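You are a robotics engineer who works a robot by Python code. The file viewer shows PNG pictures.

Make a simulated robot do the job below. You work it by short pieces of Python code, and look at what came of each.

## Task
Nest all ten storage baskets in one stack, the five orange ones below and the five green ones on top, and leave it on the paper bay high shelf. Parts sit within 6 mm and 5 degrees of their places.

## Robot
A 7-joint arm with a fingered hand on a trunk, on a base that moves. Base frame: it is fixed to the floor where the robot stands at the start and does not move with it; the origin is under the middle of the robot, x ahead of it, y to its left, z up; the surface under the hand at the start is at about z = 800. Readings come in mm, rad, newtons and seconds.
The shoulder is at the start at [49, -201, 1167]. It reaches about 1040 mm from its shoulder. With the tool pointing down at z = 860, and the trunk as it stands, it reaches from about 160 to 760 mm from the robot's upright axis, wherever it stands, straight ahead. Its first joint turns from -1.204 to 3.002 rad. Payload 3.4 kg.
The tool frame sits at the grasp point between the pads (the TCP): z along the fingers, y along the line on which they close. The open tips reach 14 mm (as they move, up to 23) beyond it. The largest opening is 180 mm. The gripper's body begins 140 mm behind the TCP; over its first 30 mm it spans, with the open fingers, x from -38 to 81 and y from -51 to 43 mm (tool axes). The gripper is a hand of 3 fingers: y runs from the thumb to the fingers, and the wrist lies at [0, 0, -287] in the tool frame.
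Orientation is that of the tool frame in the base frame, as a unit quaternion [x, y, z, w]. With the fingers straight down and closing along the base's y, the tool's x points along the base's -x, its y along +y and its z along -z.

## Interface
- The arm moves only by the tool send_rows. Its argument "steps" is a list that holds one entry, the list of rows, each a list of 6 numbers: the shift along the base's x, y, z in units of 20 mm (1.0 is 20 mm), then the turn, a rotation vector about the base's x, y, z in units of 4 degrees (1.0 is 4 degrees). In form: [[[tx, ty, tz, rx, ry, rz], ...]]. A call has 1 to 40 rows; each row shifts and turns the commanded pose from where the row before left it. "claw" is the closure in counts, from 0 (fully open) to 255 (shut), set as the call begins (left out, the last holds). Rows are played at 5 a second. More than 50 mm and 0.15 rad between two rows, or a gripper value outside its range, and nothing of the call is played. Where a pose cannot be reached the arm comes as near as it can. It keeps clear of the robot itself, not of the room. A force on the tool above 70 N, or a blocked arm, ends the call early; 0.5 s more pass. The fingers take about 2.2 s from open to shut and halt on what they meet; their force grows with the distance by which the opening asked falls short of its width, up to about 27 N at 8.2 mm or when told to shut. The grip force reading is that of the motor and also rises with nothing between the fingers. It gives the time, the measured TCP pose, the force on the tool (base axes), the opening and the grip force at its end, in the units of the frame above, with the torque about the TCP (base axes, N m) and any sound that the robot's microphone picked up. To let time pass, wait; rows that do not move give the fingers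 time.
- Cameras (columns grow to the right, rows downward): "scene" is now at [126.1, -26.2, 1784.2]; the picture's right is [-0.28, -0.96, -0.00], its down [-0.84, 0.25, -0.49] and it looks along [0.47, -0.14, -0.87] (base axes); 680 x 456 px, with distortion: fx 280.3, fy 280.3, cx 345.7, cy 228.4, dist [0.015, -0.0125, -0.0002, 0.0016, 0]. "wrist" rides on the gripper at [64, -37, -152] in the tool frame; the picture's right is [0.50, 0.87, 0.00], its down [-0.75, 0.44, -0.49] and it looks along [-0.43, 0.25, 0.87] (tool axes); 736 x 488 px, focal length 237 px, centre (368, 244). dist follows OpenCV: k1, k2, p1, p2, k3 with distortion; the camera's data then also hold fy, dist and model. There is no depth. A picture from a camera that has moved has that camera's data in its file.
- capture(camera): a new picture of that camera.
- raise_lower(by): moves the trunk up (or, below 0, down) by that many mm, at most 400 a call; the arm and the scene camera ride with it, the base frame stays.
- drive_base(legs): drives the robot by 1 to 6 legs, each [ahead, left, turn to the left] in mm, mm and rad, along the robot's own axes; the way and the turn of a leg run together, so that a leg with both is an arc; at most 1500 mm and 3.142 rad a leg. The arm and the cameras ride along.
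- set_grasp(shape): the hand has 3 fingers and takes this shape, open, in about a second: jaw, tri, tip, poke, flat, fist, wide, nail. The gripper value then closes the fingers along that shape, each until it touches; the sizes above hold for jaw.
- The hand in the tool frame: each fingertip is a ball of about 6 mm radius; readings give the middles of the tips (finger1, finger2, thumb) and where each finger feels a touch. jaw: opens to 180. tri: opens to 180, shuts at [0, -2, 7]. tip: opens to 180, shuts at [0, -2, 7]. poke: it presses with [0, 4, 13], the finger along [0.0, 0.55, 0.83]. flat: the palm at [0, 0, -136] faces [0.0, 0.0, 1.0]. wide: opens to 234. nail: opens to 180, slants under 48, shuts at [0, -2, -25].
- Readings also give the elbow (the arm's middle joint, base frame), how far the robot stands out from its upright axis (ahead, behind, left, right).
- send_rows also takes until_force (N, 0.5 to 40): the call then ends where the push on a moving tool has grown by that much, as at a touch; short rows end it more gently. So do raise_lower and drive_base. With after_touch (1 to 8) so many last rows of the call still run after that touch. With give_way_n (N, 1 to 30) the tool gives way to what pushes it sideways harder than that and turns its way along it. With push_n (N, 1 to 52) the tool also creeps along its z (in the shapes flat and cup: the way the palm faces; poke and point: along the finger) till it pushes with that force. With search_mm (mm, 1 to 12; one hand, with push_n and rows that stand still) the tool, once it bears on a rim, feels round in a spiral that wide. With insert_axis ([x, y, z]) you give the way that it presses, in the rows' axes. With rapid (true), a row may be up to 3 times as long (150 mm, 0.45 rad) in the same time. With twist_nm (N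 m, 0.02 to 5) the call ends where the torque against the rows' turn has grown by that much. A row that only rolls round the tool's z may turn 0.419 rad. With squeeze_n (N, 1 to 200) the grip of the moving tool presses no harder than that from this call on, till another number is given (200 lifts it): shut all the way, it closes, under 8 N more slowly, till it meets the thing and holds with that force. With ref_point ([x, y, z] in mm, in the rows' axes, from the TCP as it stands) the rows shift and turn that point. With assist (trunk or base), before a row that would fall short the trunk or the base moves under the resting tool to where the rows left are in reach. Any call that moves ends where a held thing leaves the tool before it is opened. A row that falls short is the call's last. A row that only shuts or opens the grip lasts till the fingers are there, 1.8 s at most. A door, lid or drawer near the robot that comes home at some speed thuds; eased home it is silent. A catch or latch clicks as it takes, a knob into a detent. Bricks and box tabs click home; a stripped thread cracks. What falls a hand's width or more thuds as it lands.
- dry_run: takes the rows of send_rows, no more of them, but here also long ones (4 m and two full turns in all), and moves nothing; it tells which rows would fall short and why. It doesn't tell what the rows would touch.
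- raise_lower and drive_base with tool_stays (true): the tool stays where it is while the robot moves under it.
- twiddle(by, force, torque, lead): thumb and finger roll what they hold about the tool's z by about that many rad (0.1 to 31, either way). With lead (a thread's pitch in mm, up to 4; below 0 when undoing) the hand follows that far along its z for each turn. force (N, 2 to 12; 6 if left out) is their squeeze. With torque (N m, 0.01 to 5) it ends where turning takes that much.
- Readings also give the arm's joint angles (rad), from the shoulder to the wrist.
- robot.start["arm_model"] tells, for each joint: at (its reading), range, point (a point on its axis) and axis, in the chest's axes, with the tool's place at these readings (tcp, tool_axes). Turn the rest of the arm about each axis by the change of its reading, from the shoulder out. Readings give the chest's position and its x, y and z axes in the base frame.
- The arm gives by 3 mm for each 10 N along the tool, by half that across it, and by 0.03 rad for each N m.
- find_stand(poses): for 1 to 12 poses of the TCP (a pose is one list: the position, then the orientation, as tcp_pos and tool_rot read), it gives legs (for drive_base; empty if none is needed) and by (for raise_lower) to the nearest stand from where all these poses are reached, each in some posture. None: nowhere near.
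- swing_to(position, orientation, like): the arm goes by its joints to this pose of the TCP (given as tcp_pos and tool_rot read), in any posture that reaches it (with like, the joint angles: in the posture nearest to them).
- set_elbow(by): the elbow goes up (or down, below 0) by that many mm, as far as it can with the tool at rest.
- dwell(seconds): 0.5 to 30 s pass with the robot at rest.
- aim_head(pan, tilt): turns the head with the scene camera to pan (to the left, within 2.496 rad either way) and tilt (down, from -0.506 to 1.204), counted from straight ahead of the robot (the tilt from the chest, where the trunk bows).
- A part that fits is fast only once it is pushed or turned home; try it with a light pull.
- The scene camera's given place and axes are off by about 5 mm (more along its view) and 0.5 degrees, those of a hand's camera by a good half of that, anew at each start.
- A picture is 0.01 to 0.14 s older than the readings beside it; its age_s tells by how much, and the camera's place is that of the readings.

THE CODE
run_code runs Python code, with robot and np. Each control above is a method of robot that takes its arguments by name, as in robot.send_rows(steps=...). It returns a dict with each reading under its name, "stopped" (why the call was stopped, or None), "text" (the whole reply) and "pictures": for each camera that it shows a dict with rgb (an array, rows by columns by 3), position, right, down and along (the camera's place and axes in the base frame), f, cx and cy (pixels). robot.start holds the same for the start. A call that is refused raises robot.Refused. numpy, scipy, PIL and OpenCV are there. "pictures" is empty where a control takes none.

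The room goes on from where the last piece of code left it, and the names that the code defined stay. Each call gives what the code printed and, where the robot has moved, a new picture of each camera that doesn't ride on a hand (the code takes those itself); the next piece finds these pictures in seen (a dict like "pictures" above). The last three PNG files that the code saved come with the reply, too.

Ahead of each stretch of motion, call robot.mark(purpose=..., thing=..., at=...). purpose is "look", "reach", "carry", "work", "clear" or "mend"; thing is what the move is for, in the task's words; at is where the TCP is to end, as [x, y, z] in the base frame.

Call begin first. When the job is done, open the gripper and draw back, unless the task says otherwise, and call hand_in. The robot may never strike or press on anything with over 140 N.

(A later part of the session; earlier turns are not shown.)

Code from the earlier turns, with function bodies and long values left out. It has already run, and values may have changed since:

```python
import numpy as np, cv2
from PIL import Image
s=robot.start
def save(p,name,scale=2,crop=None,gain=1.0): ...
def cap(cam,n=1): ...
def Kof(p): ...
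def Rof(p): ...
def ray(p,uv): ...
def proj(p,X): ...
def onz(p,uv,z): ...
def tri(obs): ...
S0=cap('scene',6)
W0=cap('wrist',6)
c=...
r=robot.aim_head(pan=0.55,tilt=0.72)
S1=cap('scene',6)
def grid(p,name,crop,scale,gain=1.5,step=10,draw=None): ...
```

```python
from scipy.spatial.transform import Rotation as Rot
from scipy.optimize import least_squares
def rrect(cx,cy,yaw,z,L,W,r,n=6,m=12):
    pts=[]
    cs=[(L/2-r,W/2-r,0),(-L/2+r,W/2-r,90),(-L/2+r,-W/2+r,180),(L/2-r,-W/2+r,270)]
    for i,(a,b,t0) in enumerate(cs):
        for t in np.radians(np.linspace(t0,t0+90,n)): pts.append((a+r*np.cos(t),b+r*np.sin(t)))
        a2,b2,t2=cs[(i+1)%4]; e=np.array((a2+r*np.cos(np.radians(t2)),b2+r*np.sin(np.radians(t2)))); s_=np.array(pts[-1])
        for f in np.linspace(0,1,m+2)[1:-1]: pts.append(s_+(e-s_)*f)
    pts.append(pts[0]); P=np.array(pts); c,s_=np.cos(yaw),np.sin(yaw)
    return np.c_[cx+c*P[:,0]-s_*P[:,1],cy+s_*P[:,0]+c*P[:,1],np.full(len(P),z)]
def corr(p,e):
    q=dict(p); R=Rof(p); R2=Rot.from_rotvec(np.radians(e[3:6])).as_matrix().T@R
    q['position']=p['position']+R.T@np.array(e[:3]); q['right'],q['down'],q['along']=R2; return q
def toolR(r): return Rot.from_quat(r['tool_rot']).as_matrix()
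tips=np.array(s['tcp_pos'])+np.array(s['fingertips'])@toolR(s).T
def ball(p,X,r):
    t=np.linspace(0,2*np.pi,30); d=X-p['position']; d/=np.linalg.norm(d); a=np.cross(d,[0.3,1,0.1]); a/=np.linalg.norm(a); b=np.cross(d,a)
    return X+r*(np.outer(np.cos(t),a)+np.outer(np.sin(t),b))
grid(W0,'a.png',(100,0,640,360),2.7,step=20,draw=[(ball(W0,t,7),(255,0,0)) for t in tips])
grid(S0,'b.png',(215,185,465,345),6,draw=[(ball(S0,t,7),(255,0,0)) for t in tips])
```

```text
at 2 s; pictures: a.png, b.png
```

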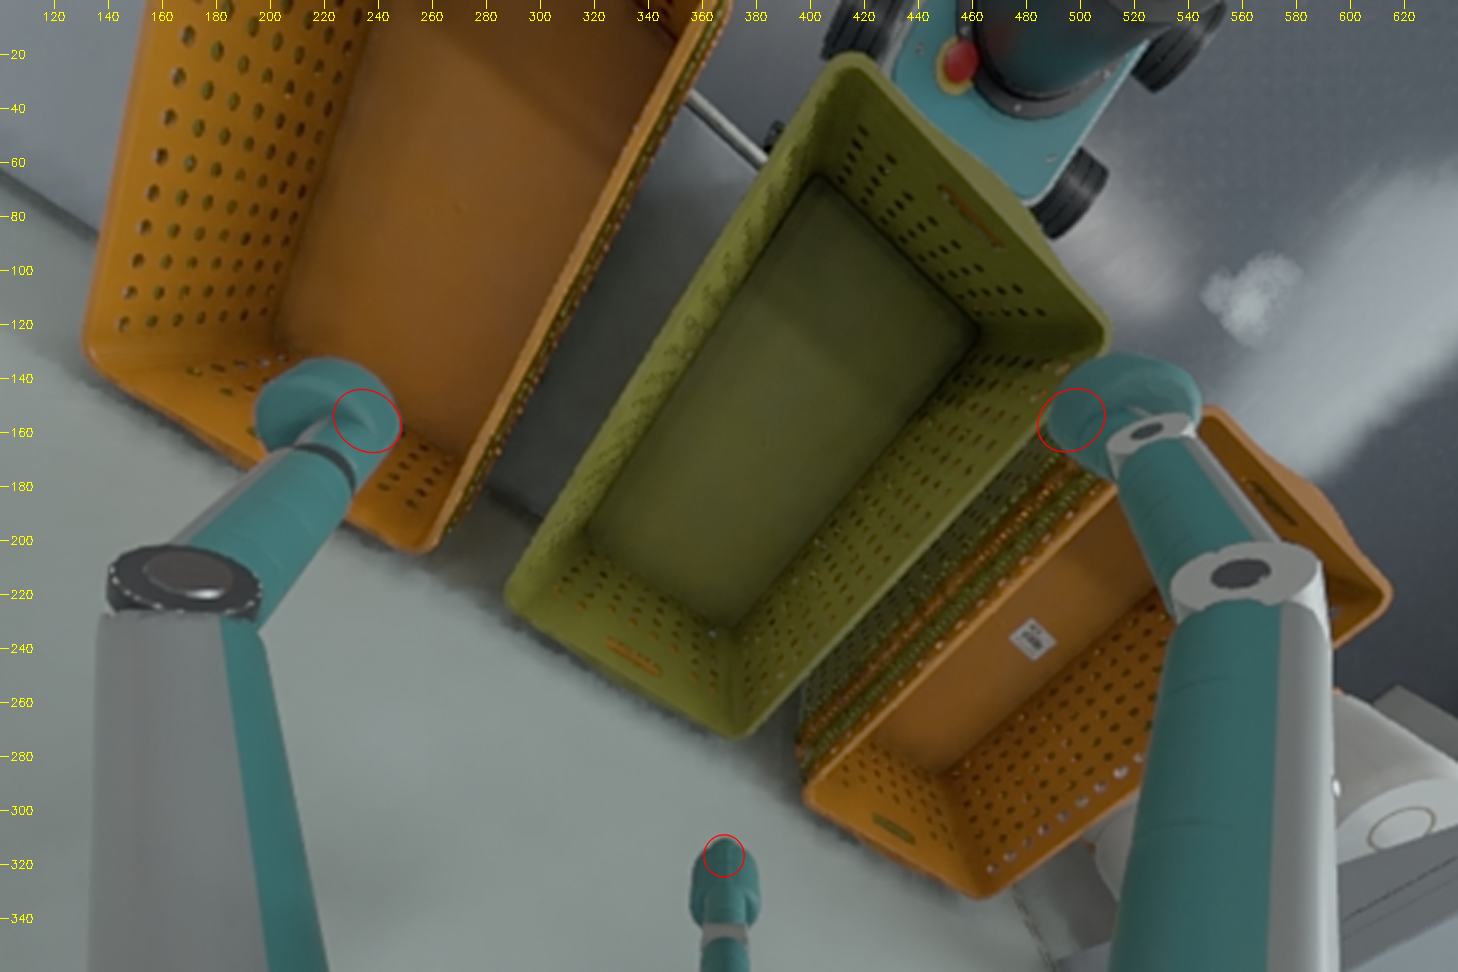

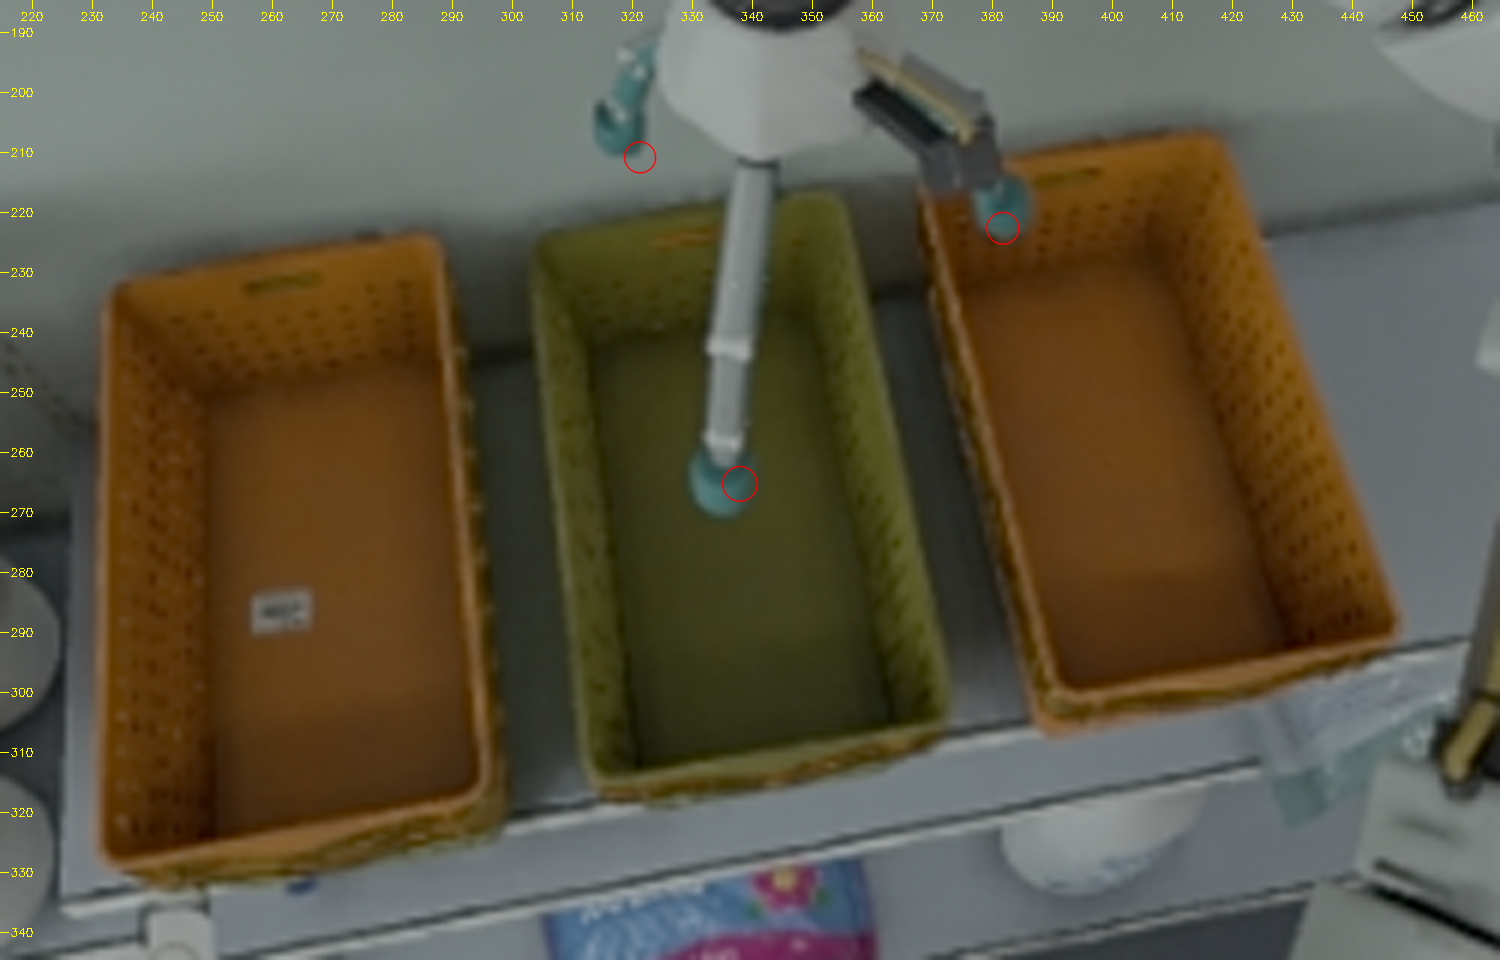

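```python
from scipy.ndimage import map_coordinates, gaussian_filter1d
def bness(p):
    a=p['rgb'].astype(float); return (a[...,0]-a[...,2])/(a.sum(2)/3+8)
def side_pts(b,L,W,side,n=24,fr=(.08,.92)):
    # b=(cx,cy,yaw,z); side: far(+x),left(+y),near(-x),right(-y); returns points and outward normal
    c,s_=np.cos(b[2]),np.sin(b[2]); ex=np.array([c,s_,0]); ey=np.array([-s_,c,0]); o=np.array([b[0],b[1],b[3]])
    f=np.linspace(fr[0],fr[1],n)-.5
    if side=='far': return o+ex*L/2+np.outer(f*W,ey),ex
    if side=='near': return o-ex*L/2+np.outer(f*W,ey),-ex
    if side=='left': return o+ey*W/2+np.outer(f*L,ex),ey
    return o-ey*W/2+np.outer(f*L,ex),-ey
def find_edges(p,P,nrm,k=6,thr=.25,B=None):
    if B is None: B=bness(p)
    uv=proj(p,P); t=np.gradient(uv,axis=0); t/=np.linalg.norm(t,axis=1)[:,None]; n=np.c_[t[:,1],-t[:,0]]
    sg=np.sign(((proj(p,P+nrm*3)-uv)*n).sum(1)); n*=sg[:,None]; out=[]
    ss=np.arange(-k,k+.01,.2)
    A=p['rgb'].astype(float); D=A[...,0]-A[...,2]
    for q,m in zip(uv,n):
        xy=q+np.outer(ss,m)
        if xy.min()<1 or xy[:,0].max()>B.shape[1]-2 or xy[:,1].max()>B.shape[0]-2: continue
        v=map_coordinates(B,[xy[:,1],xy[:,0]],order=1); d=map_coordinates(D,[xy[:,1],xy[:,0]],order=1)
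        if v[:4].mean()<.4 or v[-4:].mean()>.15 or v.min()<-.3: continue
        g=-np.gradient(gaussian_filter1d(d,3)); i=int(np.argmax(g))
        if 3<i<len(ss)-4: out.append(q+ss[i]*m)
    return np.array(out).reshape(-1,2)
def line_res(p,uv,A,Bp):
    # px distance of points from the image of the line A-B
    if len(uv)==0: return np.zeros(0)
    d=p.get('dist',None)
    n=cv2.undistortPoints(np.array(uv,float).reshape(-1,1,2),Kof(p),None if d is None else np.array(d,float))[:,0]
    R=Rof(p); l=np.cross(R@(A-p['position']),R@(Bp-p['position'])); l/=np.linalg.norm(l[:2])
    return (np.c_[n,np.ones(len(n))]@l)*p['f']
# first fit from picked edge points
def pk(org,sc,pts): return np.array(org)+(np.array(pts,float)+.5)/sc-.5
w=lambda *a: pk((100,0),2.7,a); s0=lambda *a: pk((215,185),6,a); s1=lambda *a: pk((290,290),6,a)
E=[('W','M','right',w((822,72),(767,170),(512,580))),('W','M','far',w((522,620),(715,734))),('W','M','left',w((762,724),(1035,432))),('W','M','near',w((882,70),(1098,306))),
('W','L','far',w((815,815),(965,893))),('W','L','left',w((1005,890),(1135,797),(1375,617))),('W','L','near',w((1228,412),(1385,578))),('W','L','right',w((815,775),(1100,495))),
('W','R','right',w((134,5),(85,330))),('W','R','far',w((100,372),(395,545))),('W','R','left',w((440,535),(712,10))),
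('0','L','far',s0((135,281),(415,234))),('0','L','left',s0((103,310),(100,835))),('0','L','right',s0((445,260),(492,770))),('0','L','near',s0((125,866),(470,803))),
('0','M','far',s0((555,231),(820,192))),('0','M','left',s0((532,260),(582,760))),('0','M','right',s0((850,215),(948,690))),('0','M','near',s0((610,789),(930,730))),
('0','R','far',s0((1020,156),(1195,132))),('0','R','right',s0((1228,152),(1398,605))),('0','R','left',s0((925,210),(1040,670))),('0','R','near',s0((1070,702),(1380,640))),
('1','L','far',s1((597,141),(850,305))),('1','L','left',s1((555,142),(225,580))),('1','L','right',s1((858,350),(560,878))),('1','L','near',s1((222,630),(510,893))),
('1','M','far',s1((985,409),(1270,600))),('1','M','left',s1((938,418),(650,960)))]
def cams(x): return {'W':corr(W0,x[0:6]),'0':corr(S0,x[6:12]),'1':corr(S1,x[6:12])}
def bas(x): return {'L':[x[14],x[15],x[16],x[17]],'M':[x[18],x[19],x[20],x[21]],'R':[x[22],x[23],x[24],x[25]]}
def res(x):
    C=cams(x);Bs=bas(x);o=[]
    for c,b,sd,uv in E:
        P,_=side_pts(Bs[b],x[12],x[13],sd,2); o.append(line_res(C[c],uv,P[0],P[1])/.5*np.sqrt(2/max(2,len(uv))))
    o.append(x[0:3]/1.8);o.append(x[3:6]/.2);o.append(x[6:9]/np.array([3,3,5]));o.append(x[9:12]/.35);o.append([(x[21]-x[25])/.5])
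    return np.concatenate(o)
x0=np.r_[np.zeros(12),310,180,480,130,-.1,990,450,-90,-.1,975,430,-310,-.1,975]
f=least_squares(res,x0,loss='soft_l1'); X=f.x
np.set_printoptions(precision=2,suppress=True,linewidth=160)
print(X, np.sqrt(np.mean(f.fun**2))); print(np.sqrt(np.diag(np.linalg.inv(f.jac.T@f.jac))))
C=cams(X);Bs=bas(X)
dr=[(rrect(*b,X[12],X[13],12),(255,0,255)) for b in Bs.values()]
grid(C['W'],'a.png',(100,0,640,360),2.7,step=20,draw=dr)
grid(C['0'],'b.png',(215,185,465,345),6,draw=dr)
```

```text
[  -0.02    1.15    0.06   -0.13   -0.19    0.09    5.82    1.52    4.53   -0.24   -0.12   -0.1   308.08  180.23  480.44  127.45   -0.1   982.59  457.65
  -93.25   -0.12  961.3   433.63 -317.36   -0.1   961.32] 1.4266940696175847
[1.73 1.89 1.77 0.19 0.22 0.16 4.14 2.94 2.39 0.2  0.26 0.17 1.88 1.07 2.33 1.71 0.   3.2  2.33 1.9  0.   3.08 2.62 2.7  0.   3.1 ]
at 2 s; pictures: a.png, b.png
```

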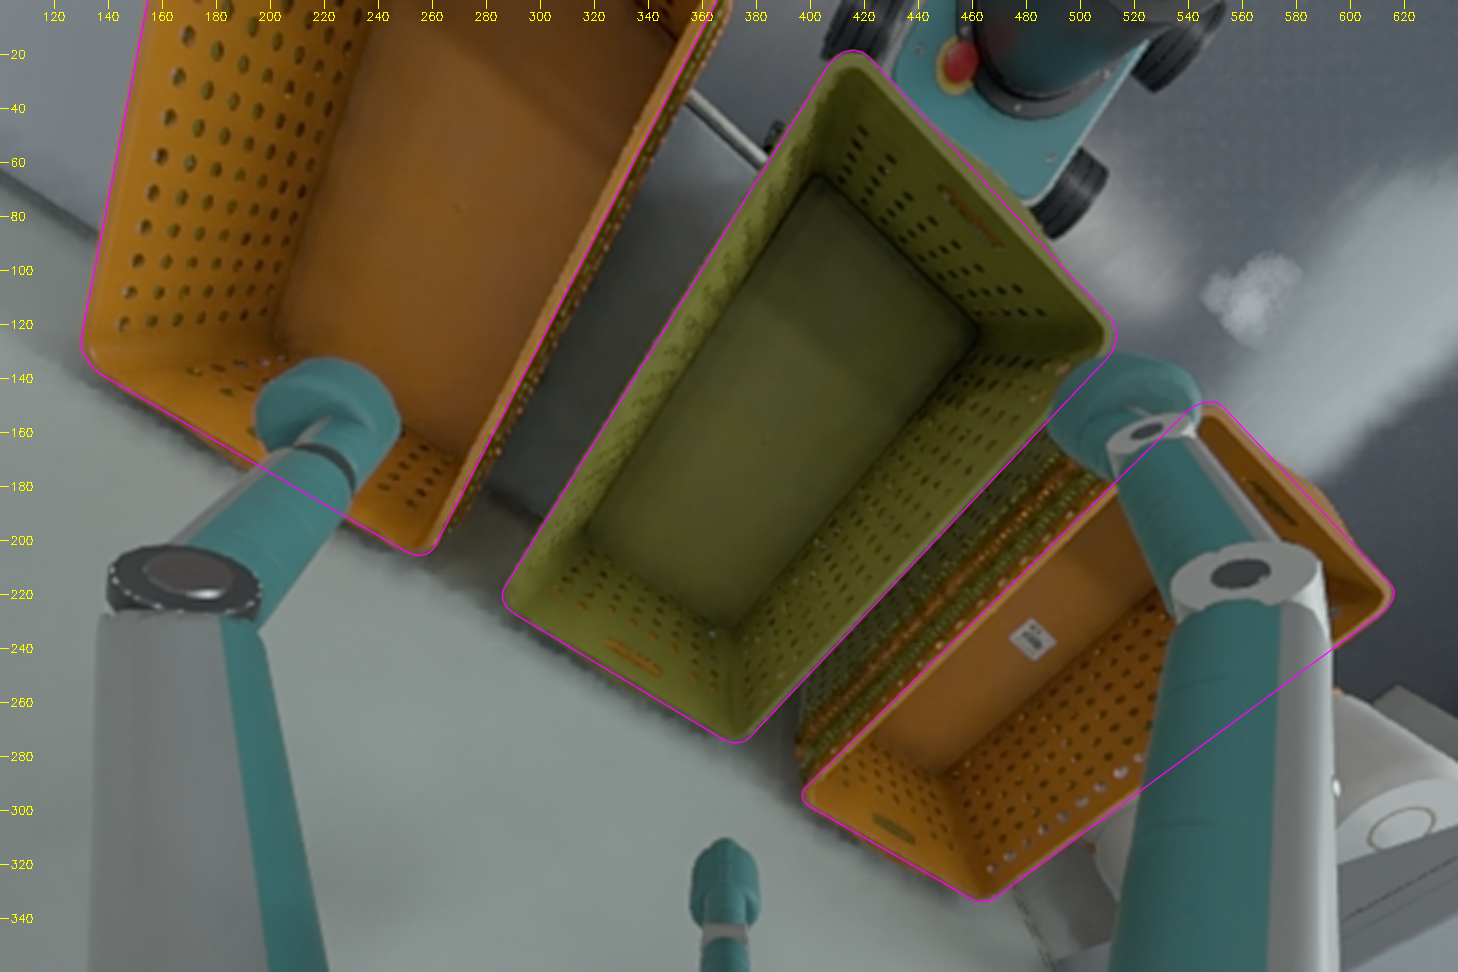

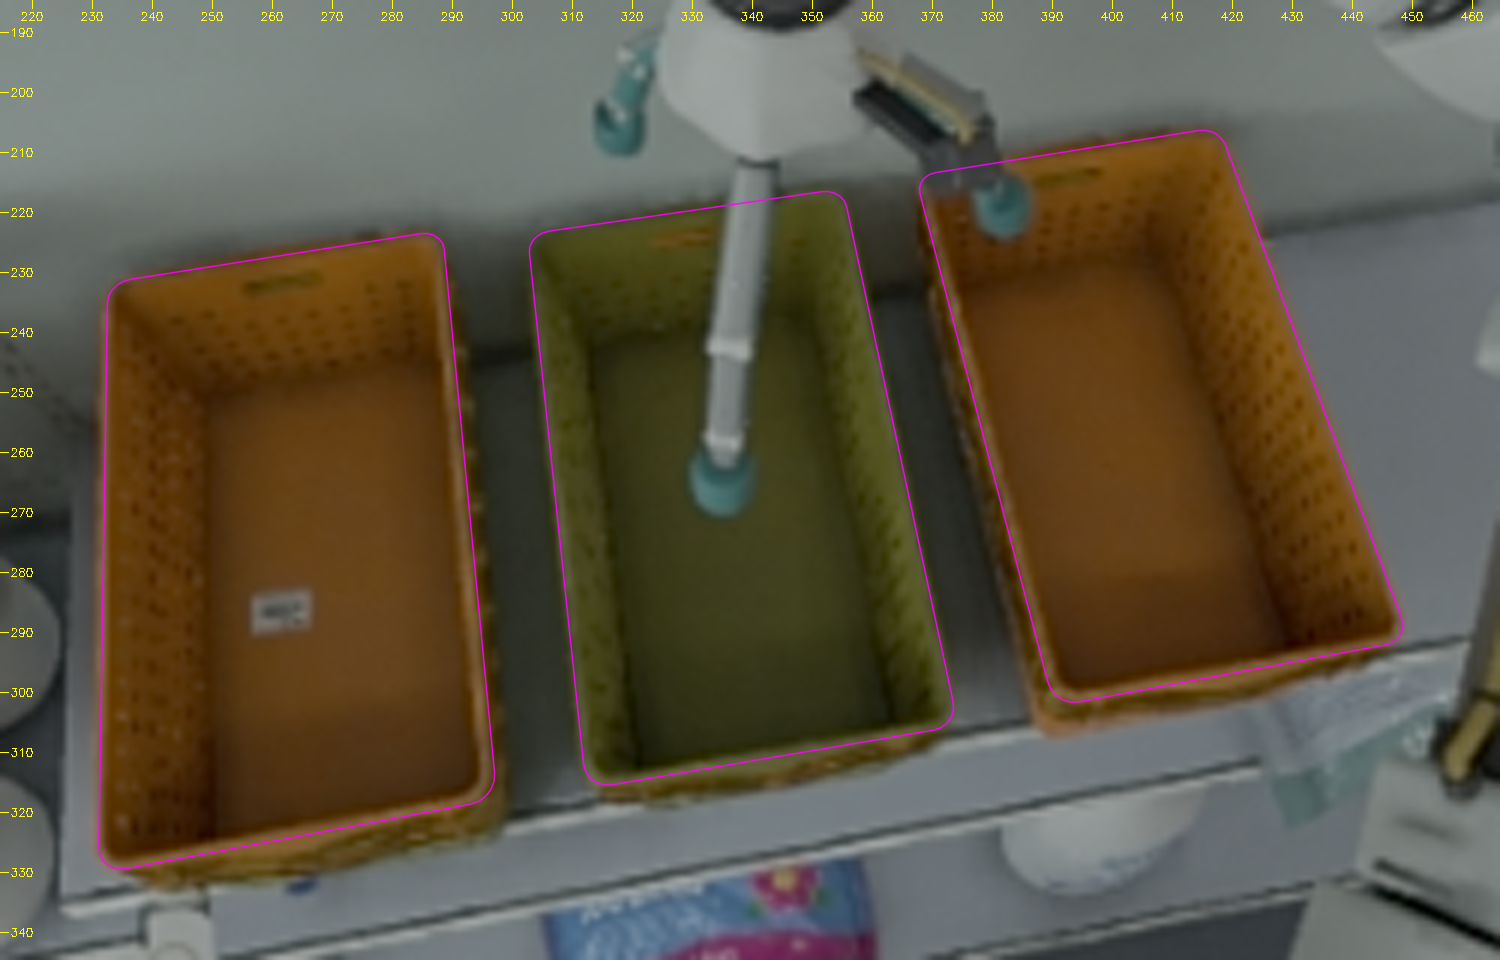

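```python
np.set_printoptions(precision=3)
print(X[14:])
Wc,S0c,S1c=C['W'],C['0'],C['1']
yaw0=-0.103; ex=np.array([np.cos(yaw0),np.sin(yaw0),0]); ey=np.array([-np.sin(yaw0),np.cos(yaw0),0])
def sh(P): return np.round([P@ex,P@ey,P[2]],1)
for k in Bs: print(k,sh(np.array([Bs[k][0],Bs[k][1],Bs[k][3]])))
print('M floor')
for a,b in [((585,530),(830,315)),((735,632),(590,343))]:
    P,e=tri([(Wc,w(a)[0]),(S0c,s0(b)[0])]); print(sh(P),e)
for a in [(822,172),(985,335),(735,636),(580,530)]: print(sh(onz(Wc,w(a)[0],846)))
print('label',tri([(Wc,w((1032,638))[0]),(S0c,s0((282,612))[0]),(S1c,s1((485,517))[0])]))
# high shelf corner (top surface)
P,e=tri([(Wc,pk((440,230),5,[(1282,397)])[0]),(S1c,s1((88,335))[0])]); print('high corner',P,sh(P),e)
grid(S1c,'a.png',(100,150,400,370),5)
grid(S0c,'b.png',(0,190,260,420),5)
```

```text
[ 480.439  127.447   -0.105  982.591  457.645  -93.25    -0.12   961.304  433.629 -317.363   -0.103  961.323]
L [464.8 176.2 982.6]
M [464.8 -45.7 961.3]
R [ 464.  -271.1  961.3]
M floor
[ 560.3 -118.5  924.1] [1.9605787712008884, 0.923413723626364]
[591.1  18.5 868. ] [1.1028181111933344, 0.6260762202823653]
[ 328.2 -110.4  846. ]
[331.7  28.5 846. ]
[600.7  26.5 846. ]
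[ 596.2 -118.9  846. ]
label (array([479.208, 159.854, 866.708]), [0.4024285120137118, 0.3259328183375518, 0.3623179594285841])
high corner [ 379.608  316.102 1080.699] [ 345.1  353.5 1080.7] [1.3467968623210924, 0.7123369531238715]
at 2 s; pictures: a.png, b.png
```

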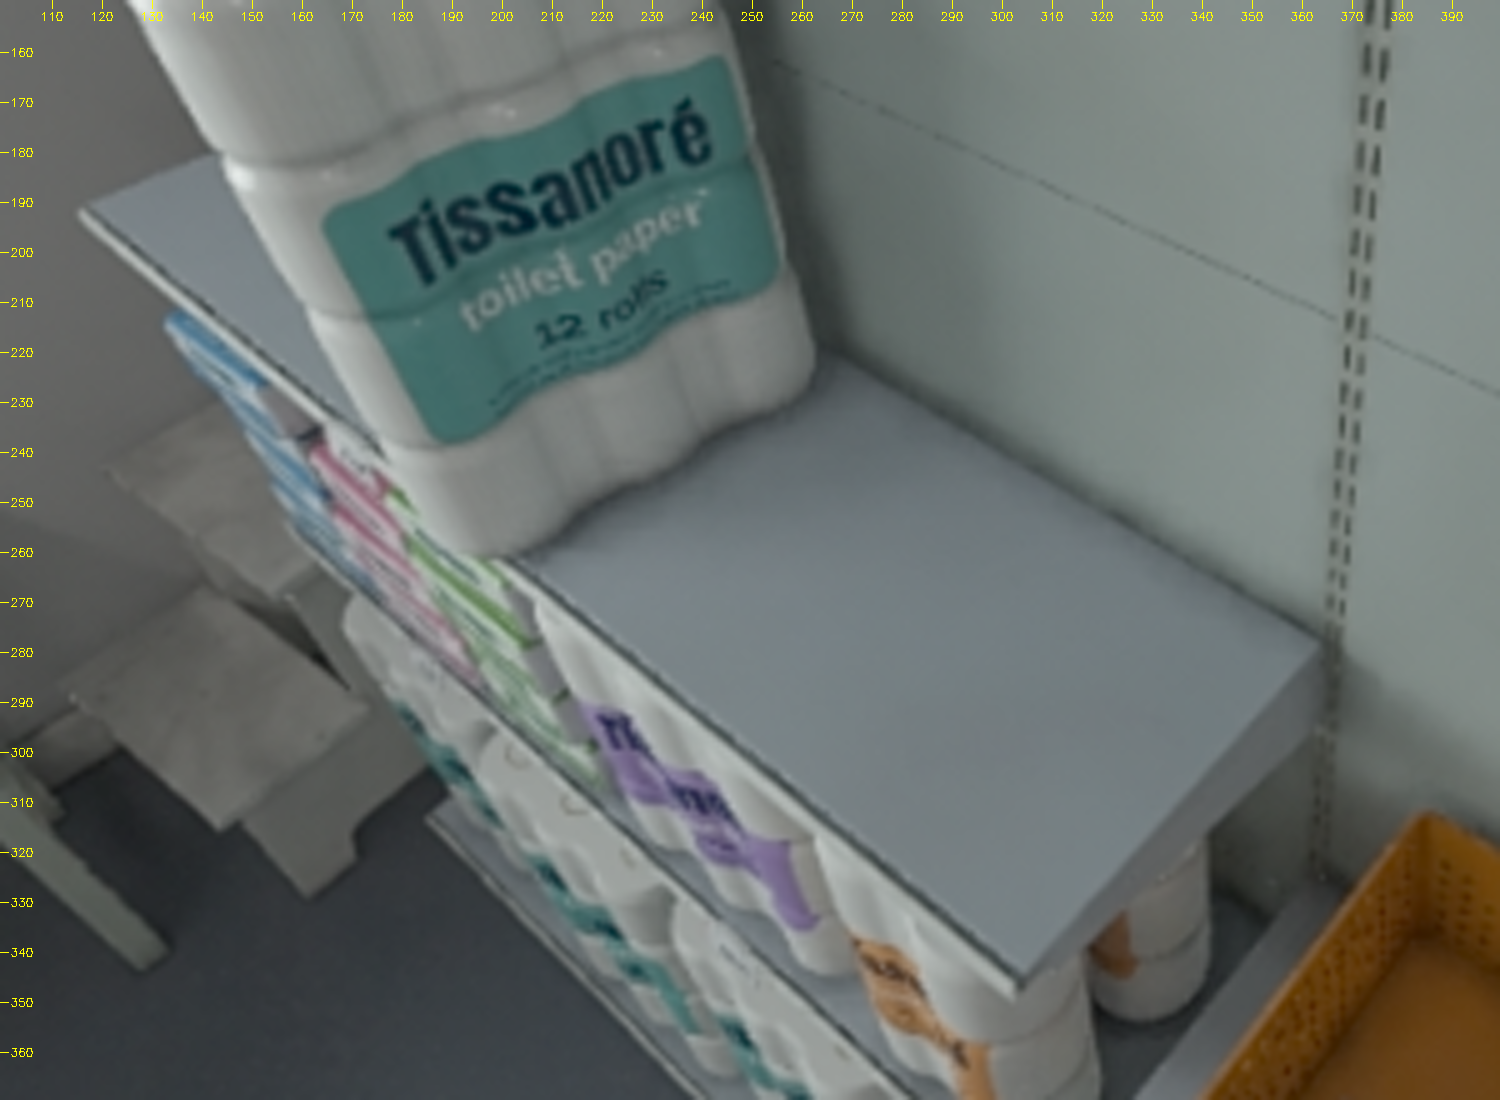

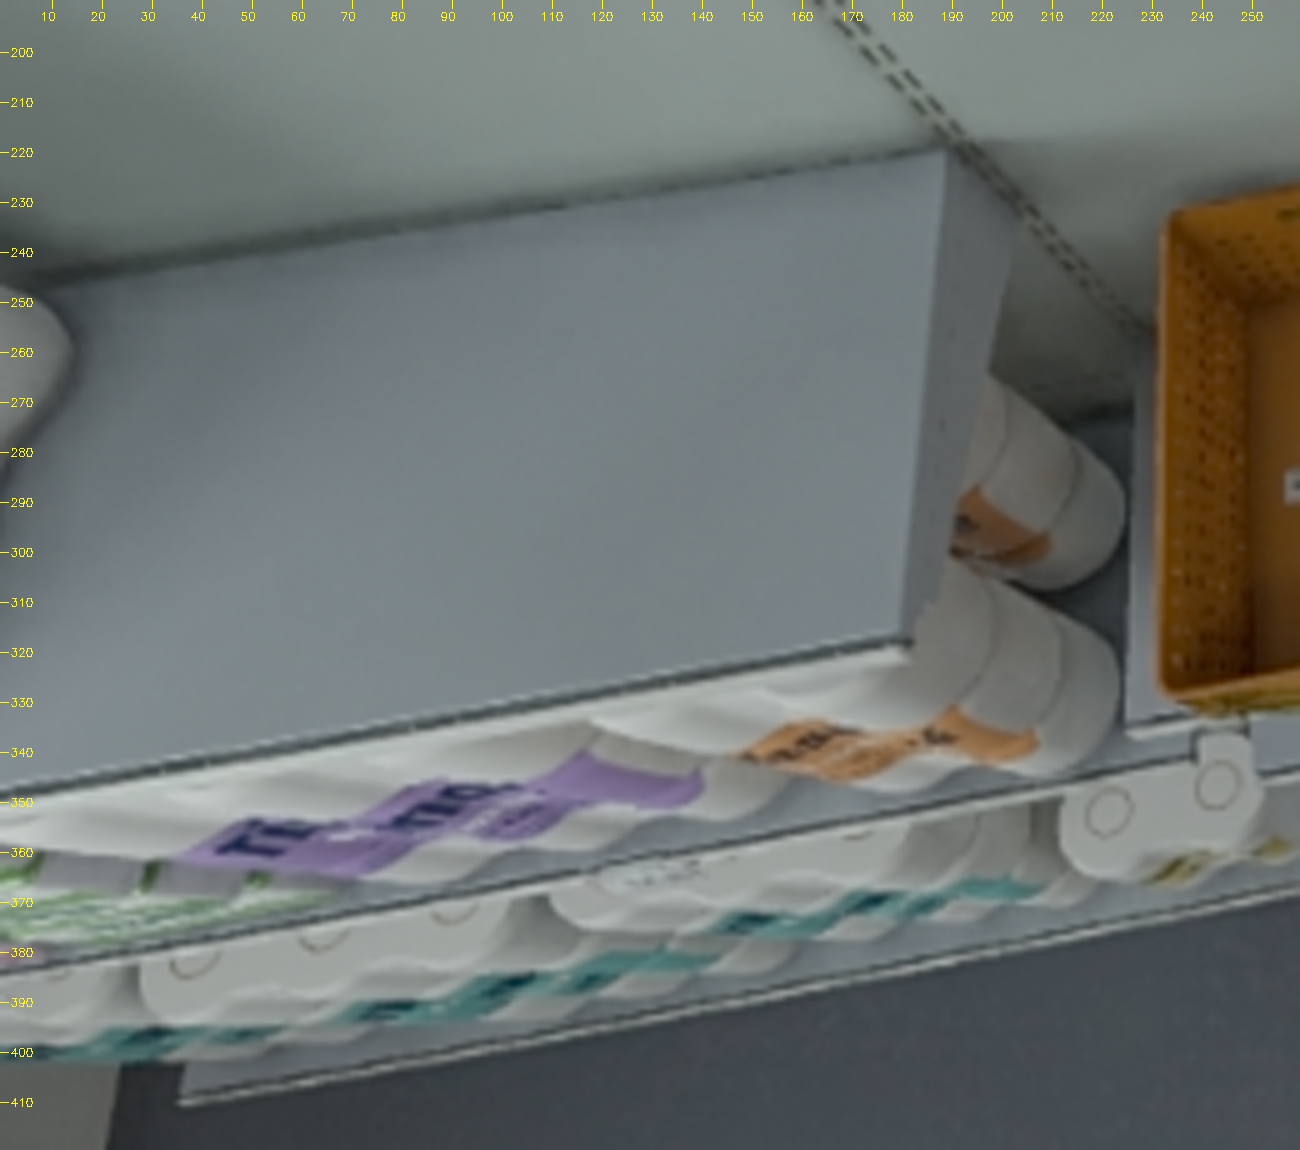

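```python
a1=lambda *a: pk((100,150),5,a); b0=lambda *a: pk((0,190),5,a)
for z in (1070,1080,1090,1100):
    print('z',z)
    print(' S1',[sh(onz(S1c,u,z)) for u in a1((1320,648),(850,365),(1020,975),(535,578),(85,205),(560,538),(780,408))])
    print(' S0',[sh(onz(S0c,u,z)) for u in b0((945,152),(40,283),(902,632),(10,785))])
    print(' W ',[sh(onz(Wc,u,z)) for u in pk((440,230),5,[(1282,397),(1478,598),(790,652),(800,1075),(1050,1200),(1090,1160),(1400,1060)])])
print('low shelf z=800')
print([sh(onz(S0c,u,800)) for u in s0((68,893),(1440,641),(540,812),(1275,240),(1480,207),(490,365),(880,298))])
print([sh(onz(Wc,u,800)) for u in w((5,178),(92,238),(690,102),(758,167),(500,490))])
print([sh(onz(S0c,np.array(u)/2,800)) for u in [(1062,440),(1120,545),(1340,372),(1350,400)]])
```

```text
z 1070
 S1 [array([ 626.1,  357.7, 1070. ]), array([ 630.1,  824.6, 1070. ]), array([ 347.1,  360.1, 1070. ]), array([ 346.5,  822.9, 1070. ]), array([ 348.7, 1574.7, 1070. ]), array([ 378.4,  842.5, 1070. ]), array([ 562.1,  828.3, 1070. ])]
 S0 [array([ 628.6,  362.3, 1070. ]), array([ 635.2,  867. , 1070. ]), array([ 347.8,  359.4, 1070. ]), array([ 349.4,  780. , 1070. ])]
 W  [array([ 343.3,  377.9, 1070. ]), array([ 343.,  522., 1070.]), array([ 479.7,  376.7, 1070. ]), array([ 635.5,  669. , 1070. ]), array([ 636.1,  905. , 1070. ]), array([ 602.4,  869.6, 1070. ]), array([ 475.7,  866.8, 1070. ])]
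z 1080
 S1 [array([ 619.5,  353.5, 1080. ]), array([ 623.4,  814.1, 1080. ]), array([ 344.2,  355.9, 1080. ]), array([ 343.6,  812.4, 1080. ]), array([ 345.8, 1553.9, 1080. ]), array([ 375.1,  831.8, 1080. ]), array([ 556.3,  817.7, 1080. ])]
 S0 [array([ 621.6,  356.9, 1080. ]), array([ 628.1,  854.5, 1080. ]), array([ 344.7,  354.1, 1080. ]), array([ 346.3,  768.7, 1080. ])]
 W  [array([ 346.2,  356.8, 1080. ]), array([ 345.9,  494.7, 1080. ]), array([ 476.8,  355.6, 1080. ]), array([ 625.9,  635.5, 1080. ]), array([ 626.6,  861.4, 1080. ]), array([ 594.3,  827.6, 1080. ]), array([ 473. ,  824.9, 1080. ])]
z 1090
 S1 [array([ 612.8,  349.3, 1090. ]), array([ 616.6,  803.6, 1090. ]), array([ 341.3,  351.7, 1090. ]), array([ 340.8,  801.9, 1090. ]), array([ 342.9, 1533.2, 1090. ]), array([ 371.8,  821. , 1090. ]), array([ 550.5,  807.1, 1090. ])]
 S0 [array([ 614.5,  351.5, 1090. ]), array([ 620.9,  842. , 1090. ]), array([ 341.6,  348.7, 1090. ]), array([ 343.2,  757.4, 1090. ])]
 W  [array([ 349.1,  335.6, 1090. ]), array([ 348.8,  467.5, 1090. ]), array([ 473.9,  334.5, 1090. ]), array([ 616.4,  602. , 1090. ]), array([ 617. ,  817.9, 1090. ]), array([ 586.2,  785.6, 1090. ]), array([ 470.3,  783. , 1090. ])]
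z 1100
 S1 [array([ 606.2,  345.1, 1100. ]), array([ 609.9,  793. , 1100. ]), array([ 338.4,  347.4, 1100. ]), array([ 337.9,  791.4, 1100. ]), array([ 340. , 1512.5, 1100. ]), array([ 368.5,  810.2, 1100. ]), array([ 544.7,  796.5, 1100. ])]
 S0 [array([ 607.5,  346.1, 1100. ]), array([ 613.8,  829.5, 1100. ]), array([ 338.5,  343.4, 1100. ]), array([ 340.1,  746.2, 1100. ])]
 W  [array([ 352. ,  314.5, 1100. ]), array([ 351.7,  440.2, 1100. ]), array([ 471. ,  313.4, 1100. ]), array([ 606.9,  568.5, 1100. ]), array([ 607.5,  774.4, 1100. ]), array([ 578.1,  743.6, 1100. ]), array([ 467.5,  741.1, 1100. ])]
low shelf z=800
[array([345.5, 348. , 800. ]), array([ 342. , -446.1,  800. ]), array([340.8,  87. , 800. ]), array([ 620.6, -438.3,  800. ]), array([ 619.8, -581.8,  800. ]), array([624.5,  87.6, 800. ]), array([ 626.1, -169.8,  800. ])]
[array([ 625.4, -529.7,  800. ]), array([ 628.2, -478.8,  800. ]), array([ 340.4, -196.6,  800. ]), array([ 341.5, -144. ,  800. ]), array([ 623. , -186.1,  800. ])]
[array([ 564.3, -854. ,  800. ]), array([ 339.4, -847. ,  800. ]), array([  611.9, -1531.2,   800. ]), array([  543.3, -1498.9,   800. ])]
at 2 s; pictures: none, as the robot has not moved
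```

```python
AM=s['arm_model']; q0=np.array(AM['at']); RG=np.array(AM['range']); PT=np.array(AM['point']); AX=np.array(AM['axis']); AX/=np.linalg.norm(AX,axis=1)[:,None]
Rt0=np.array(AM['tool_axes']).T; Rt0=Rot.from_matrix(Rt0).as_matrix(); pt0=np.array(AM['tcp'])
def fk(q,ch):
    cp,cR=ch; R=cR.copy(); t=np.array(cp,float); pts=[]; axs=[]
    for i in range(7):
        pts.append(R@PT[i]+t); axs.append(R@AX[i])
        Ri=cv2.Rodrigues(AX[i]*(q[i]-q0[i]))[0]
        t=t+R@(PT[i]-Ri@PT[i]); R=R@Ri
    return R@pt0+t,R@Rt0,np.array(pts),np.array(axs)
def chest(r): return np.array(r['chest position']),Rot.from_matrix(np.array(r['chest axes']).T).as_matrix()
p_,R_,pts_,_=fk(s['joint angles'],chest(s)); print(p_,R_,pts_)
def U(u,v,z): return ex*u+ey*v+np.array([0,0,z])
def Rdown(yaw): return Rot.from_euler('z',yaw).as_matrix()@np.diag([-1.,1,-1])
def pose(P,R): return list(map(float,P))+list(map(float,Rot.from_matrix(R).as_quat()))
for name,ps in {
 'no T rot':[(465,176,935,0),(465,-271,875,0),(484,520,1155,90),(484,520,1460,90)],
 'T rot':[(465,176,935,0),(465,-490,875,0),(484,520,1155,90),(484,520,1460,90)],
 'no T':[(465,176,935,0),(465,-271,875,0),(465,460,1155,0),(465,460,1460,0)],
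 'T':[(465,176,935,0),(465,-490,875,0),(465,460,1155,0),(465,460,1460,0)]}.items():
    print(name, robot.find_stand(poses=[pose(U(*a[:3]),Rdown(yaw0+np.radians(a[3]))) for a in ps])['text'])
```

```text
[ 455.586 -120.687 1155.664] [[-1.    -0.001  0.003]
 [-0.001  1.    -0.004]
 [-0.003 -0.004 -1.   ]] [[  48.602 -124.496 1167.444]
 [  48.532 -199.397 1167.459]
 [ 132.612 -272.553 1197.629]
 [ 344.493 -419.184 1282.488]
 [ 415.663 -344.949 1340.658]
 [ 454.74  -119.709 1442.956]
 [ 454.903 -119.832 1387.87 ]]
no T rot legs: [[0.0, 225.0, 0.0], [0.0, 0.0, 1.047]]
by: 200.0
T rot legs: [[0.0, 75.0, 0.0], [0.0, 0.0, 1.047]]
by: 200.0
no T legs: [[0.0, 300.0, 0.0], [0.0, 0.0, 0.524]]
by: 200.0
T legs: [[0.0, 75.0, 0.0], [0.0, 0.0, 1.047]]
by: 200.0
at 2 s; pictures: scene
```

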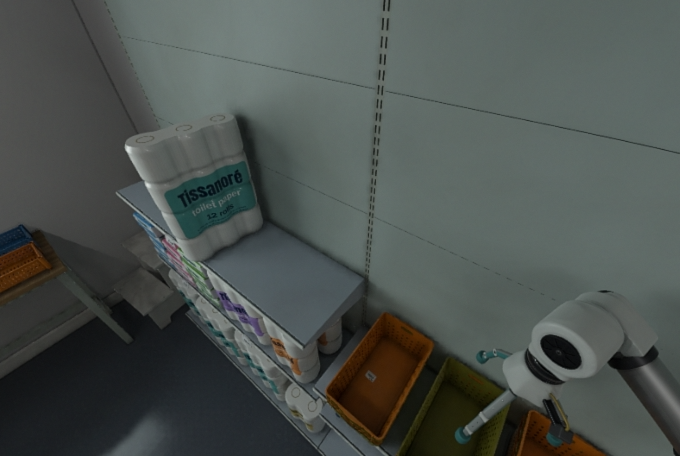

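```python
for z in (0,100,150,200):
    print(z,'bottom edge',[sh(onz(S0c,np.array(u)/2,z)) for u in [(72,820),(545,733),(1340,572)]])
print('wheels',[np.round(onz(S0c,np.array(u)/2,60)) for u in [(600,745),(635,742),(712,708),(742,700)]])
print('wheels W',[np.round(onz(Wc,u,60)) for u in w((1055,238),(1108,178),(1160,92),(1225,20),(775,122))])
def ik(P,R,ch,q,it=60,wn=1.0,qref=None):
    q=np.array(q,float); mid=RG.mean(1); hw=(RG[:,1]-RG[:,0])/2
    for i in range(it):
        p,Rc,pts,axs=fk(q,ch)
        e=np.r_[(P-p)/300,cv2.Rodrigues(R@Rc.T)[0][:,0]]
        J=np.r_[np.cross(axs,p-pts).T/300,axs.T]
        Ji=J.T@np.linalg.inv(J@J.T+1e-4*np.eye(6))
        dq=Ji@e
        g=(np.exp(-(q-RG[:,0])/.15)-np.exp(-(RG[:,1]-q)/.15))
        g=g/(np.abs(g).max()+1e-3)*0.15*wn*(1-i/it)
        dq+=(np.eye(7)-Ji@J)@g
        m=np.abs(dq).max()
        if m>.3: dq*=.3/m
        q=q+dq
    p,Rc,pts,axs=fk(q,ch)
    err=np.linalg.norm(P-p)+300*np.linalg.norm(cv2.Rodrigues(R@Rc.T)[0])
    return q,err,np.minimum(q-RG[:,0],RG[:,1]-q).min(),pts
def chs(ub,vb,hd,by,pitch=0.03):
    Rz=Rot.from_euler('z',yaw0+hd).as_matrix()
    return U(ub,vb,1169+by)+Rz@np.array([330*pitch,-5,0]),Rz@Rot.from_euler('y',pitch).as_matrix()
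keys=[('T',465,-490,875,0),('R',465,-271,875,0),('Rup',465,-271,1050,0),('L',465,176,875,0),('Lup',465,176,1180,30),('H0',484,520,1155,90),('H9',484,520,1460,90)]
def ev(st,verbose=False):
    ch=chs(*st); q=q0.copy(); o=[]
    for k in keys:
        q,err,m,pts=ik(U(*k[1:4]),Rdown(yaw0+np.radians(k[4])),ch,q,it=40)
        o.append(m if err<3 else -1)
        if verbose: print(k[0],q,round(err,1),round(m,2),'elb',sh(pts[3]),'j5',sh(pts[4]))
        if err>=3: q=q0.copy()
    return o
for hd in (0,20,35,50):
    for vb in (150,250,350):
        for by in (200,265):
            print(hd,vb,by,np.round(ev((0,vb,np.radians(hd),by)),2))
```

```text
0 bottom edge [array([ 302.8, 1665.3,    0. ]), array([292.6, 382.1,   0. ]), array([  294.4, -2177.5,     0. ])]
100 bottom edge [array([ 293. , 1570.7,  100. ]), array([283.4, 359.6, 100. ]), array([  285.1, -2056.2,   100. ])]
150 bottom edge [array([ 288.1, 1523.3,  150. ]), array([278.7, 348.3, 150. ]), array([  280.4, -1995.6,   150. ])]
200 bottom edge [array([ 283.2, 1476. ,  200. ]), array([274.1, 337. , 200. ]), array([  275.7, -1934.9,   200. ])]
wheels [array([252., 198.,  60.]), array([232., 104.,  60.]), array([ 254., -123.,   60.]), array([ 250., -210.,   60.])]
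wheels W [array([ 59., 265.,  60.]), array([-41., 281.,  60.]), array([-154.,  270.,   60.]), array([-255.,  289.,   60.]), array([ 160., -209.,   60.])]
0 150 200 [ 0.86  0.84  0.53  0.24  0.61 -0.27 -1.  ]
0 150 265 [ 0.8   0.93  0.65  0.33  0.65 -0.25 -1.  ]
0 250 200 [ 0.41  0.86  0.51  0.36  0.57  0.14 -1.  ]
0 250 265 [-1.    0.96  0.65  0.43  0.61  0.14 -0.02]
0 350 200 [-1.    0.86  0.51  0.51  0.51  0.41  0.18]
0 350 265 [-1.    0.88  0.65  0.56  0.56  0.41  0.32]
20 150 200 [ 0.84  0.82  0.64  0.23  0.37  0.28 -1.  ]
20 150 265 [ 0.86  0.93  0.69  0.31  0.42  0.29 -0.02]
20 250 200 [0.43 0.81 0.58 0.3  0.27 0.56 0.15]
20 250 265 [0.36 0.93 0.64 0.37 0.34 0.57 0.3 ]
20 350 200 [-1.    0.83  0.59  0.43  0.17  0.59  0.24]
20 350 265 [-1.    0.92  0.65  0.47  0.29  0.63  0.34]
35 150 200 [0.34 0.59 0.28 0.03 0.26 0.54 0.04]
35 150 265 [ 0.29  0.16  0.35 -0.06  0.44  0.59  0.23]
35 250 200 [0.4  0.4  0.25 0.08 0.22 0.57 0.2 ]
35 250 265 [0.38 0.25 0.29 0.04 0.33 0.62 0.31]
35 350 200 [-1.    0.35  0.27  0.3   0.31  0.44  0.19]
35 350 265 [-1.    0.29  0.31  0.25  0.3   0.59  0.3 ]
50 150 200 [-0.04  0.07 -0.05 -0.16  0.2   0.52  0.14]
50 150 265 [ 0.01  0.2   0.09 -0.14  0.29  0.52  0.25]
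50 250 200 [ 0.19 -0.12 -0.11  0.04  0.24  0.47  0.16]
50 250 265 [-1.    0.06  0.04 -0.07  0.2   0.52  0.25]
50 350 200 [-1.   -0.06 -0.06  0.36  0.25  0.3   0.02]
50 350 265 [-1.   -0.   -0.01  0.2   0.22  0.47  0.15]
at 2 s; pictures: none, as the robot has not moved
```

```python
Rt=toolR(s); pt=np.array(s['tcp_pos'])
def onplane_tool(p,uv,xt):
    o=Rt.T@(p['position']-pt); d=Rt.T@ray(p,uv); return o+d*(xt-o[0])/d[0]
for nm,a,xt in [('knee',(185,577),9),('disc out',(255,410),3),('disc bottom',(320,358),0),('disc in',(402,420),0),('link out',(100,625),6),('link out top',(88,960),6)]:
    print(nm,onplane_tool(Wc,w(a)[0],xt).round(1))
keys=[('T',465,-472,890,0),('Tup',440,-472,1050,0),('R',465,-247,890,0),('Rup',465,-247,1050,0),('L',465,200,890,0),('Lup',440,200,1180,0),('H0',460,520,1170,90),('H5',460,520,1390,90),('H9',460,520,1475,90)]
for ub,hd in ((15,0),(0,6),(-20,14)):
    for vb in (230,270,310):
        for by in (200,265):
            print(ub,hd,vb,by,np.round(ev((ub,vb,np.radians(hd),by)),2))
ev((0,290,np.radians(6),240),True)
```

```text
knee [  9.  -74.2 -85.6]
disc out [   3.  -102.4  -25.3]
disc bottom [   0.  -117.5   25.9]
disc in [  0.  -91.3  14.2]
link out [  6.  -76.  -94.2]
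link out top [   6.   -53.6 -124.3]
15 0 230 200 [ 0.76  0.52  0.84  0.51  0.27  0.16  0.11 -0.   -1.  ]
15 0 230 265 [ 0.61  0.67  0.94  0.65  0.35  0.12  0.11  0.06 -0.04]
15 0 270 200 [0.53 0.52 0.85 0.51 0.32 0.23 0.22 0.14 0.01]
15 0 270 265 [0.3  0.66 0.95 0.65 0.4  0.18 0.23 0.19 0.12]
15 0 310 200 [0.09 0.53 0.85 0.51 0.38 0.31 0.33 0.26 0.16]
15 0 310 265 [-1.    0.55  0.96  0.65  0.44  0.26  0.33  0.3   0.24]
0 6 230 200 [ 0.77  0.54  0.88  0.52  0.3   0.13  0.23  0.11 -0.75]
0 6 230 265 [0.63 0.7  0.99 0.67 0.37 0.11 0.23 0.17 0.08]
0 6 270 200 [0.54 0.52 0.89 0.53 0.34 0.2  0.34 0.24 0.11]
0 6 270 265 [0.33 0.69 1.   0.68 0.41 0.17 0.34 0.29 0.22]
0 6 310 200 [0.08 0.53 0.9  0.54 0.39 0.28 0.44 0.35 0.18]
0 6 310 265 [-1.    0.55  1.01  0.69  0.46  0.25  0.44  0.4   0.32]
-20 14 230 200 [ 0.77  0.72  0.98  0.75  0.33  0.11  0.38  0.25 -0.  ]
-20 14 230 265 [0.63 0.84 1.08 0.84 0.39 0.1  0.39 0.32 0.22]
-20 14 270 200 [0.54 0.62 0.96 0.75 0.37 0.18 0.49 0.32 0.13]
-20 14 270 265 [0.35 0.77 1.06 0.83 0.43 0.17 0.5  0.42 0.28]
-20 14 310 200 [-0.14 -0.49 -1.15 -1.24 -1.61 -1.74 -1.18 -0.87 -0.63]
-20 14 310 265 [-1.    0.53  1.06  0.82  0.47  0.25  0.6   0.44  0.32]
T [ 1.01   1.142 -1.923  0.241 -0.726  1.157  0.631] 0.0 0.21 elb [ 230.9 -228.1 1297.9] j5 [ 280.9 -332.5 1274.3]
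Tup [ 1.382  1.498 -1.619  0.739 -1.382  1.385  0.899] 0.0 0.62 elb [ 144.2 -281.  1396.7] j5 [ 212.9 -376.  1381.7]
R [ 0.871  1.416 -1.374  1.31  -1.532  1.04   1.546] 0.0 0.97 elb [ 157.1 -273.7 1355.8] j5 [ 255.  -308.2 1299.4]
Rup [ 1.045  1.574 -1.216  1.49  -1.549  1.375  1.588] 0.0 0.63 elb [ 117.  -287.3 1405.5] j5 [ 229.2 -317.5 1384.2]
L [ 0.929  0.745 -1.27   1.713 -2.066  1.465  2.594] 0.0 0.41 elb [ 314.4 -120.  1229.8] j5 [ 396.6  -39.6 1202.7]
Lup [ 1.745  0.848 -1.6    1.958 -1.448  1.606  2.786] 0.0 0.22 elb [ 348.7 -144.7 1450.7] j5 [ 418.1  -49.4 1458.7]
H0 [ 1.834 -0.011 -1.776  1.274 -1.28   1.443  1.347] 0.0 0.39 elb [ 416.1  167.3 1493.2] j5 [ 471.4  271.6 1487.9]
H5 [ 2.27  -0.073 -1.913  1.042 -0.806  1.617  1.119] 0.0 0.33 elb [ 344.2  182.8 1638.5] j5 [ 414.2  273.9 1666. ]
H9 [ 2.403 -0.153 -2.031  0.821 -0.619  1.758  0.977] 0.0 0.25 elb [ 306.8  208.1 1670.5] j5 [ 382.1  286.2 1717.3]
at 2 s; pictures: none, as the robot has not moved
```

```python
last=r
def rd(r):
    global last; last=r; P=np.array(r['tcp_pos']); 
    e=Rot.from_matrix(toolR(r)@Rdown(yaw0).T).as_rotvec()
    print('t',r['t'],'stop',r['stopped'],'tcp',sh(P),'rot',np.degrees(e).round(1),'F',r['force'],'T',r['wrist_torque'],'gap',r['finger_gap'],'grip',r['grasp_force'],'\n  tips',r['fingertips'],'q',r['joint angles'],'out',r['stands out'])
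    std=('t','tcp_pos','tool_rot','force','wrist_torque','finger_gap','grasp_force','shape','fingertips','joint angles','elbow','trunk travel left (down, up)','robot x, y, heading','stands out','chest position','chest axes','head pan, tilt')
    for ln in r['text'].split('\n'):
        if ln.split(':')[0] not in std: print('  >>',ln)
    return r
def path(wps,vmax=38,acc=12,blend=40,start=None,v0=None,v1=None,rmax=7.):
    # wps: (u,v,z,yaw_deg[,blend]) in shelf axes; returns rows
    if start is None: P0=np.array(last['tcp_pos']); R0=toolR(last)
    else: P0=U(*start[:3]); R0=Rdown(yaw0+np.radians(start[3]))
    e0=Rot.from_matrix(R0@Rdown(yaw0).T); y0=np.degrees(np.arctan2(e0.as_matrix()[1,0],e0.as_matrix()[0,0]))
    tilt=Rot.from_matrix(R0@Rdown(yaw0+np.radians(y0)).T).as_rotvec()
    k=vmax/rmax
    N=[np.r_[P0,y0*k]]+[np.r_[U(*w_[:3]),w_[3]*k] for w_ in wps]; bl=[0]+[w_[4] if len(w_)>4 else blend for w_ in wps]
    D=[N[0]]
    for i in range(1,len(N)-1):
        a=N[i-1]-N[i]; b=N[i+1]-N[i]; la,lb=np.linalg.norm(a),np.linalg.norm(b)
        A=N[i]+a/la*min(bl[i],la*(.5 if i>1 else .95)); B=N[i]+b/lb*min(bl[i],lb*(.5 if i<len(N)-2 else .95))
        for t in np.linspace(0,1,15): D.append((1-t)**2*A+2*t*(1-t)*N[i]+t*t*B)
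    D.append(N[-1]); D=np.array(D); d=np.diff(D,axis=0)
    ds=np.maximum(np.linalg.norm(d[:,:3],axis=1),np.abs(d[:,3]))+1e-9; S=np.r_[0,np.cumsum(ds)]; Lt=S[-1]
    ss=np.linspace(0,Lt,400); v0=acc/2 if v0 is None else v0; v1=acc/2 if v1 is None else v1
    v=np.minimum(vmax,np.minimum(np.sqrt(v0**2+2*acc*ss),np.sqrt(v1**2+2*acc*(Lt-ss))))
    tt=np.r_[0,np.cumsum(np.diff(ss)/((v[1:]+v[:-1])/2))]; n=max(1,int(np.ceil(tt[-1])))
    sk=np.interp(np.linspace(0,tt[-1],n+1),tt,ss); Q=np.array([np.interp(sk,S,D[:,j]) for j in range(4)]).T
    Rs=[Rot.from_rotvec(tilt*max(0,1-i/min(n,5))).as_matrix()@Rdown(yaw0+np.radians(Q[i,3]/k)) for i in range(n+1)]
    rows=[list(map(float,np.r_[(Q[i+1,:3]-Q[i,:3])/20,np.degrees(Rot.from_matrix(Rs[i+1]@Rs[i].T).as_rotvec())/4])) for i in range(n)]
    path.Q=np.c_[Q[:,:3]@ex,Q[:,:3]@ey,Q[:,2],Q[:,3]/k]
    return rows
def go(wps,claw=None,still=0,kw={},**pk_):
    rows=path(wps,**pk_)+[[0.]*6]*still
    a=dict(steps=[rows],**kw)
    if claw is not None: a['claw']=int(claw)
    return rd(robot.send_rows(**a))
def dry(wps,**pk_):
    rows=path(wps,**pk_); print(len(rows),robot.dry_run(steps=[rows])['text'])
dry([(465,-22,1010,0),(465,-22,930,0,1),(457,-22,1080,0),(457,-448,1080,0),(461,-448,890,0)],vmax=48)
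robot.mark(purpose='reach',thing='top green basket of the middle stack',at=list(U(465,-22,1005).round()))
rd(robot.set_grasp(shape='wide'))
go([(465,-22,1005,-0.5)],claw=122,vmax=30)
W1=cap('wrist',3); W1c=corr(W1,X[:6])
grid(W1c,'a.png',(0,0,736,488),2,step=50,draw=[(rrect(*b,X[12],X[13],12),(255,0,255)) for b in Bs.values()])
```

```text
24 every row is in reach
fingertips at the last pose, as now bent (base frame): [[333.0, -436.0, 884.0], [498.0, -453.0, 884.0], [401.0, -587.0, 885.0]]
t 2.5 stop None tcp [ 470.3  -78.5 1152.5] rot [0.1 0.1 5.9] F [0.1, 0.1, -0.3] T [-0.03, 0.01, -0.01] gap 234.0 grip 0.1 
  tips [[108.6, 62.0, -10.1], [-108.5, 62.1, -10.2], [0.1, -123.9, -8.1]] q [2.009, 0.686, -1.304, 1.674, -1.229, 2.011, 2.672] out [578.0, 255.0, 236.0, 506.0]
t 5.3 stop None tcp [ 464.1  -20.7 1006.6] rot [-0.  -0.1 -0.3] F [-0.5, -0.9, -0.4] T [-0.03, 0.01, -0.03] gap 122.2 grip 0.0 
  tips [[58.1, 33.4, 7.5], [-57.9, 33.7, 6.7], [-1.0, -67.0, 6.9]] q [2.026, 0.646, -1.681, 1.848, -1.274, 1.597, 2.871] out [567.0, 255.0, 236.0, 482.0]
  >> joints allow a turn about the tool's z of: [0.175, -5.934]
at 5 s; pictures: scene, a.png
```

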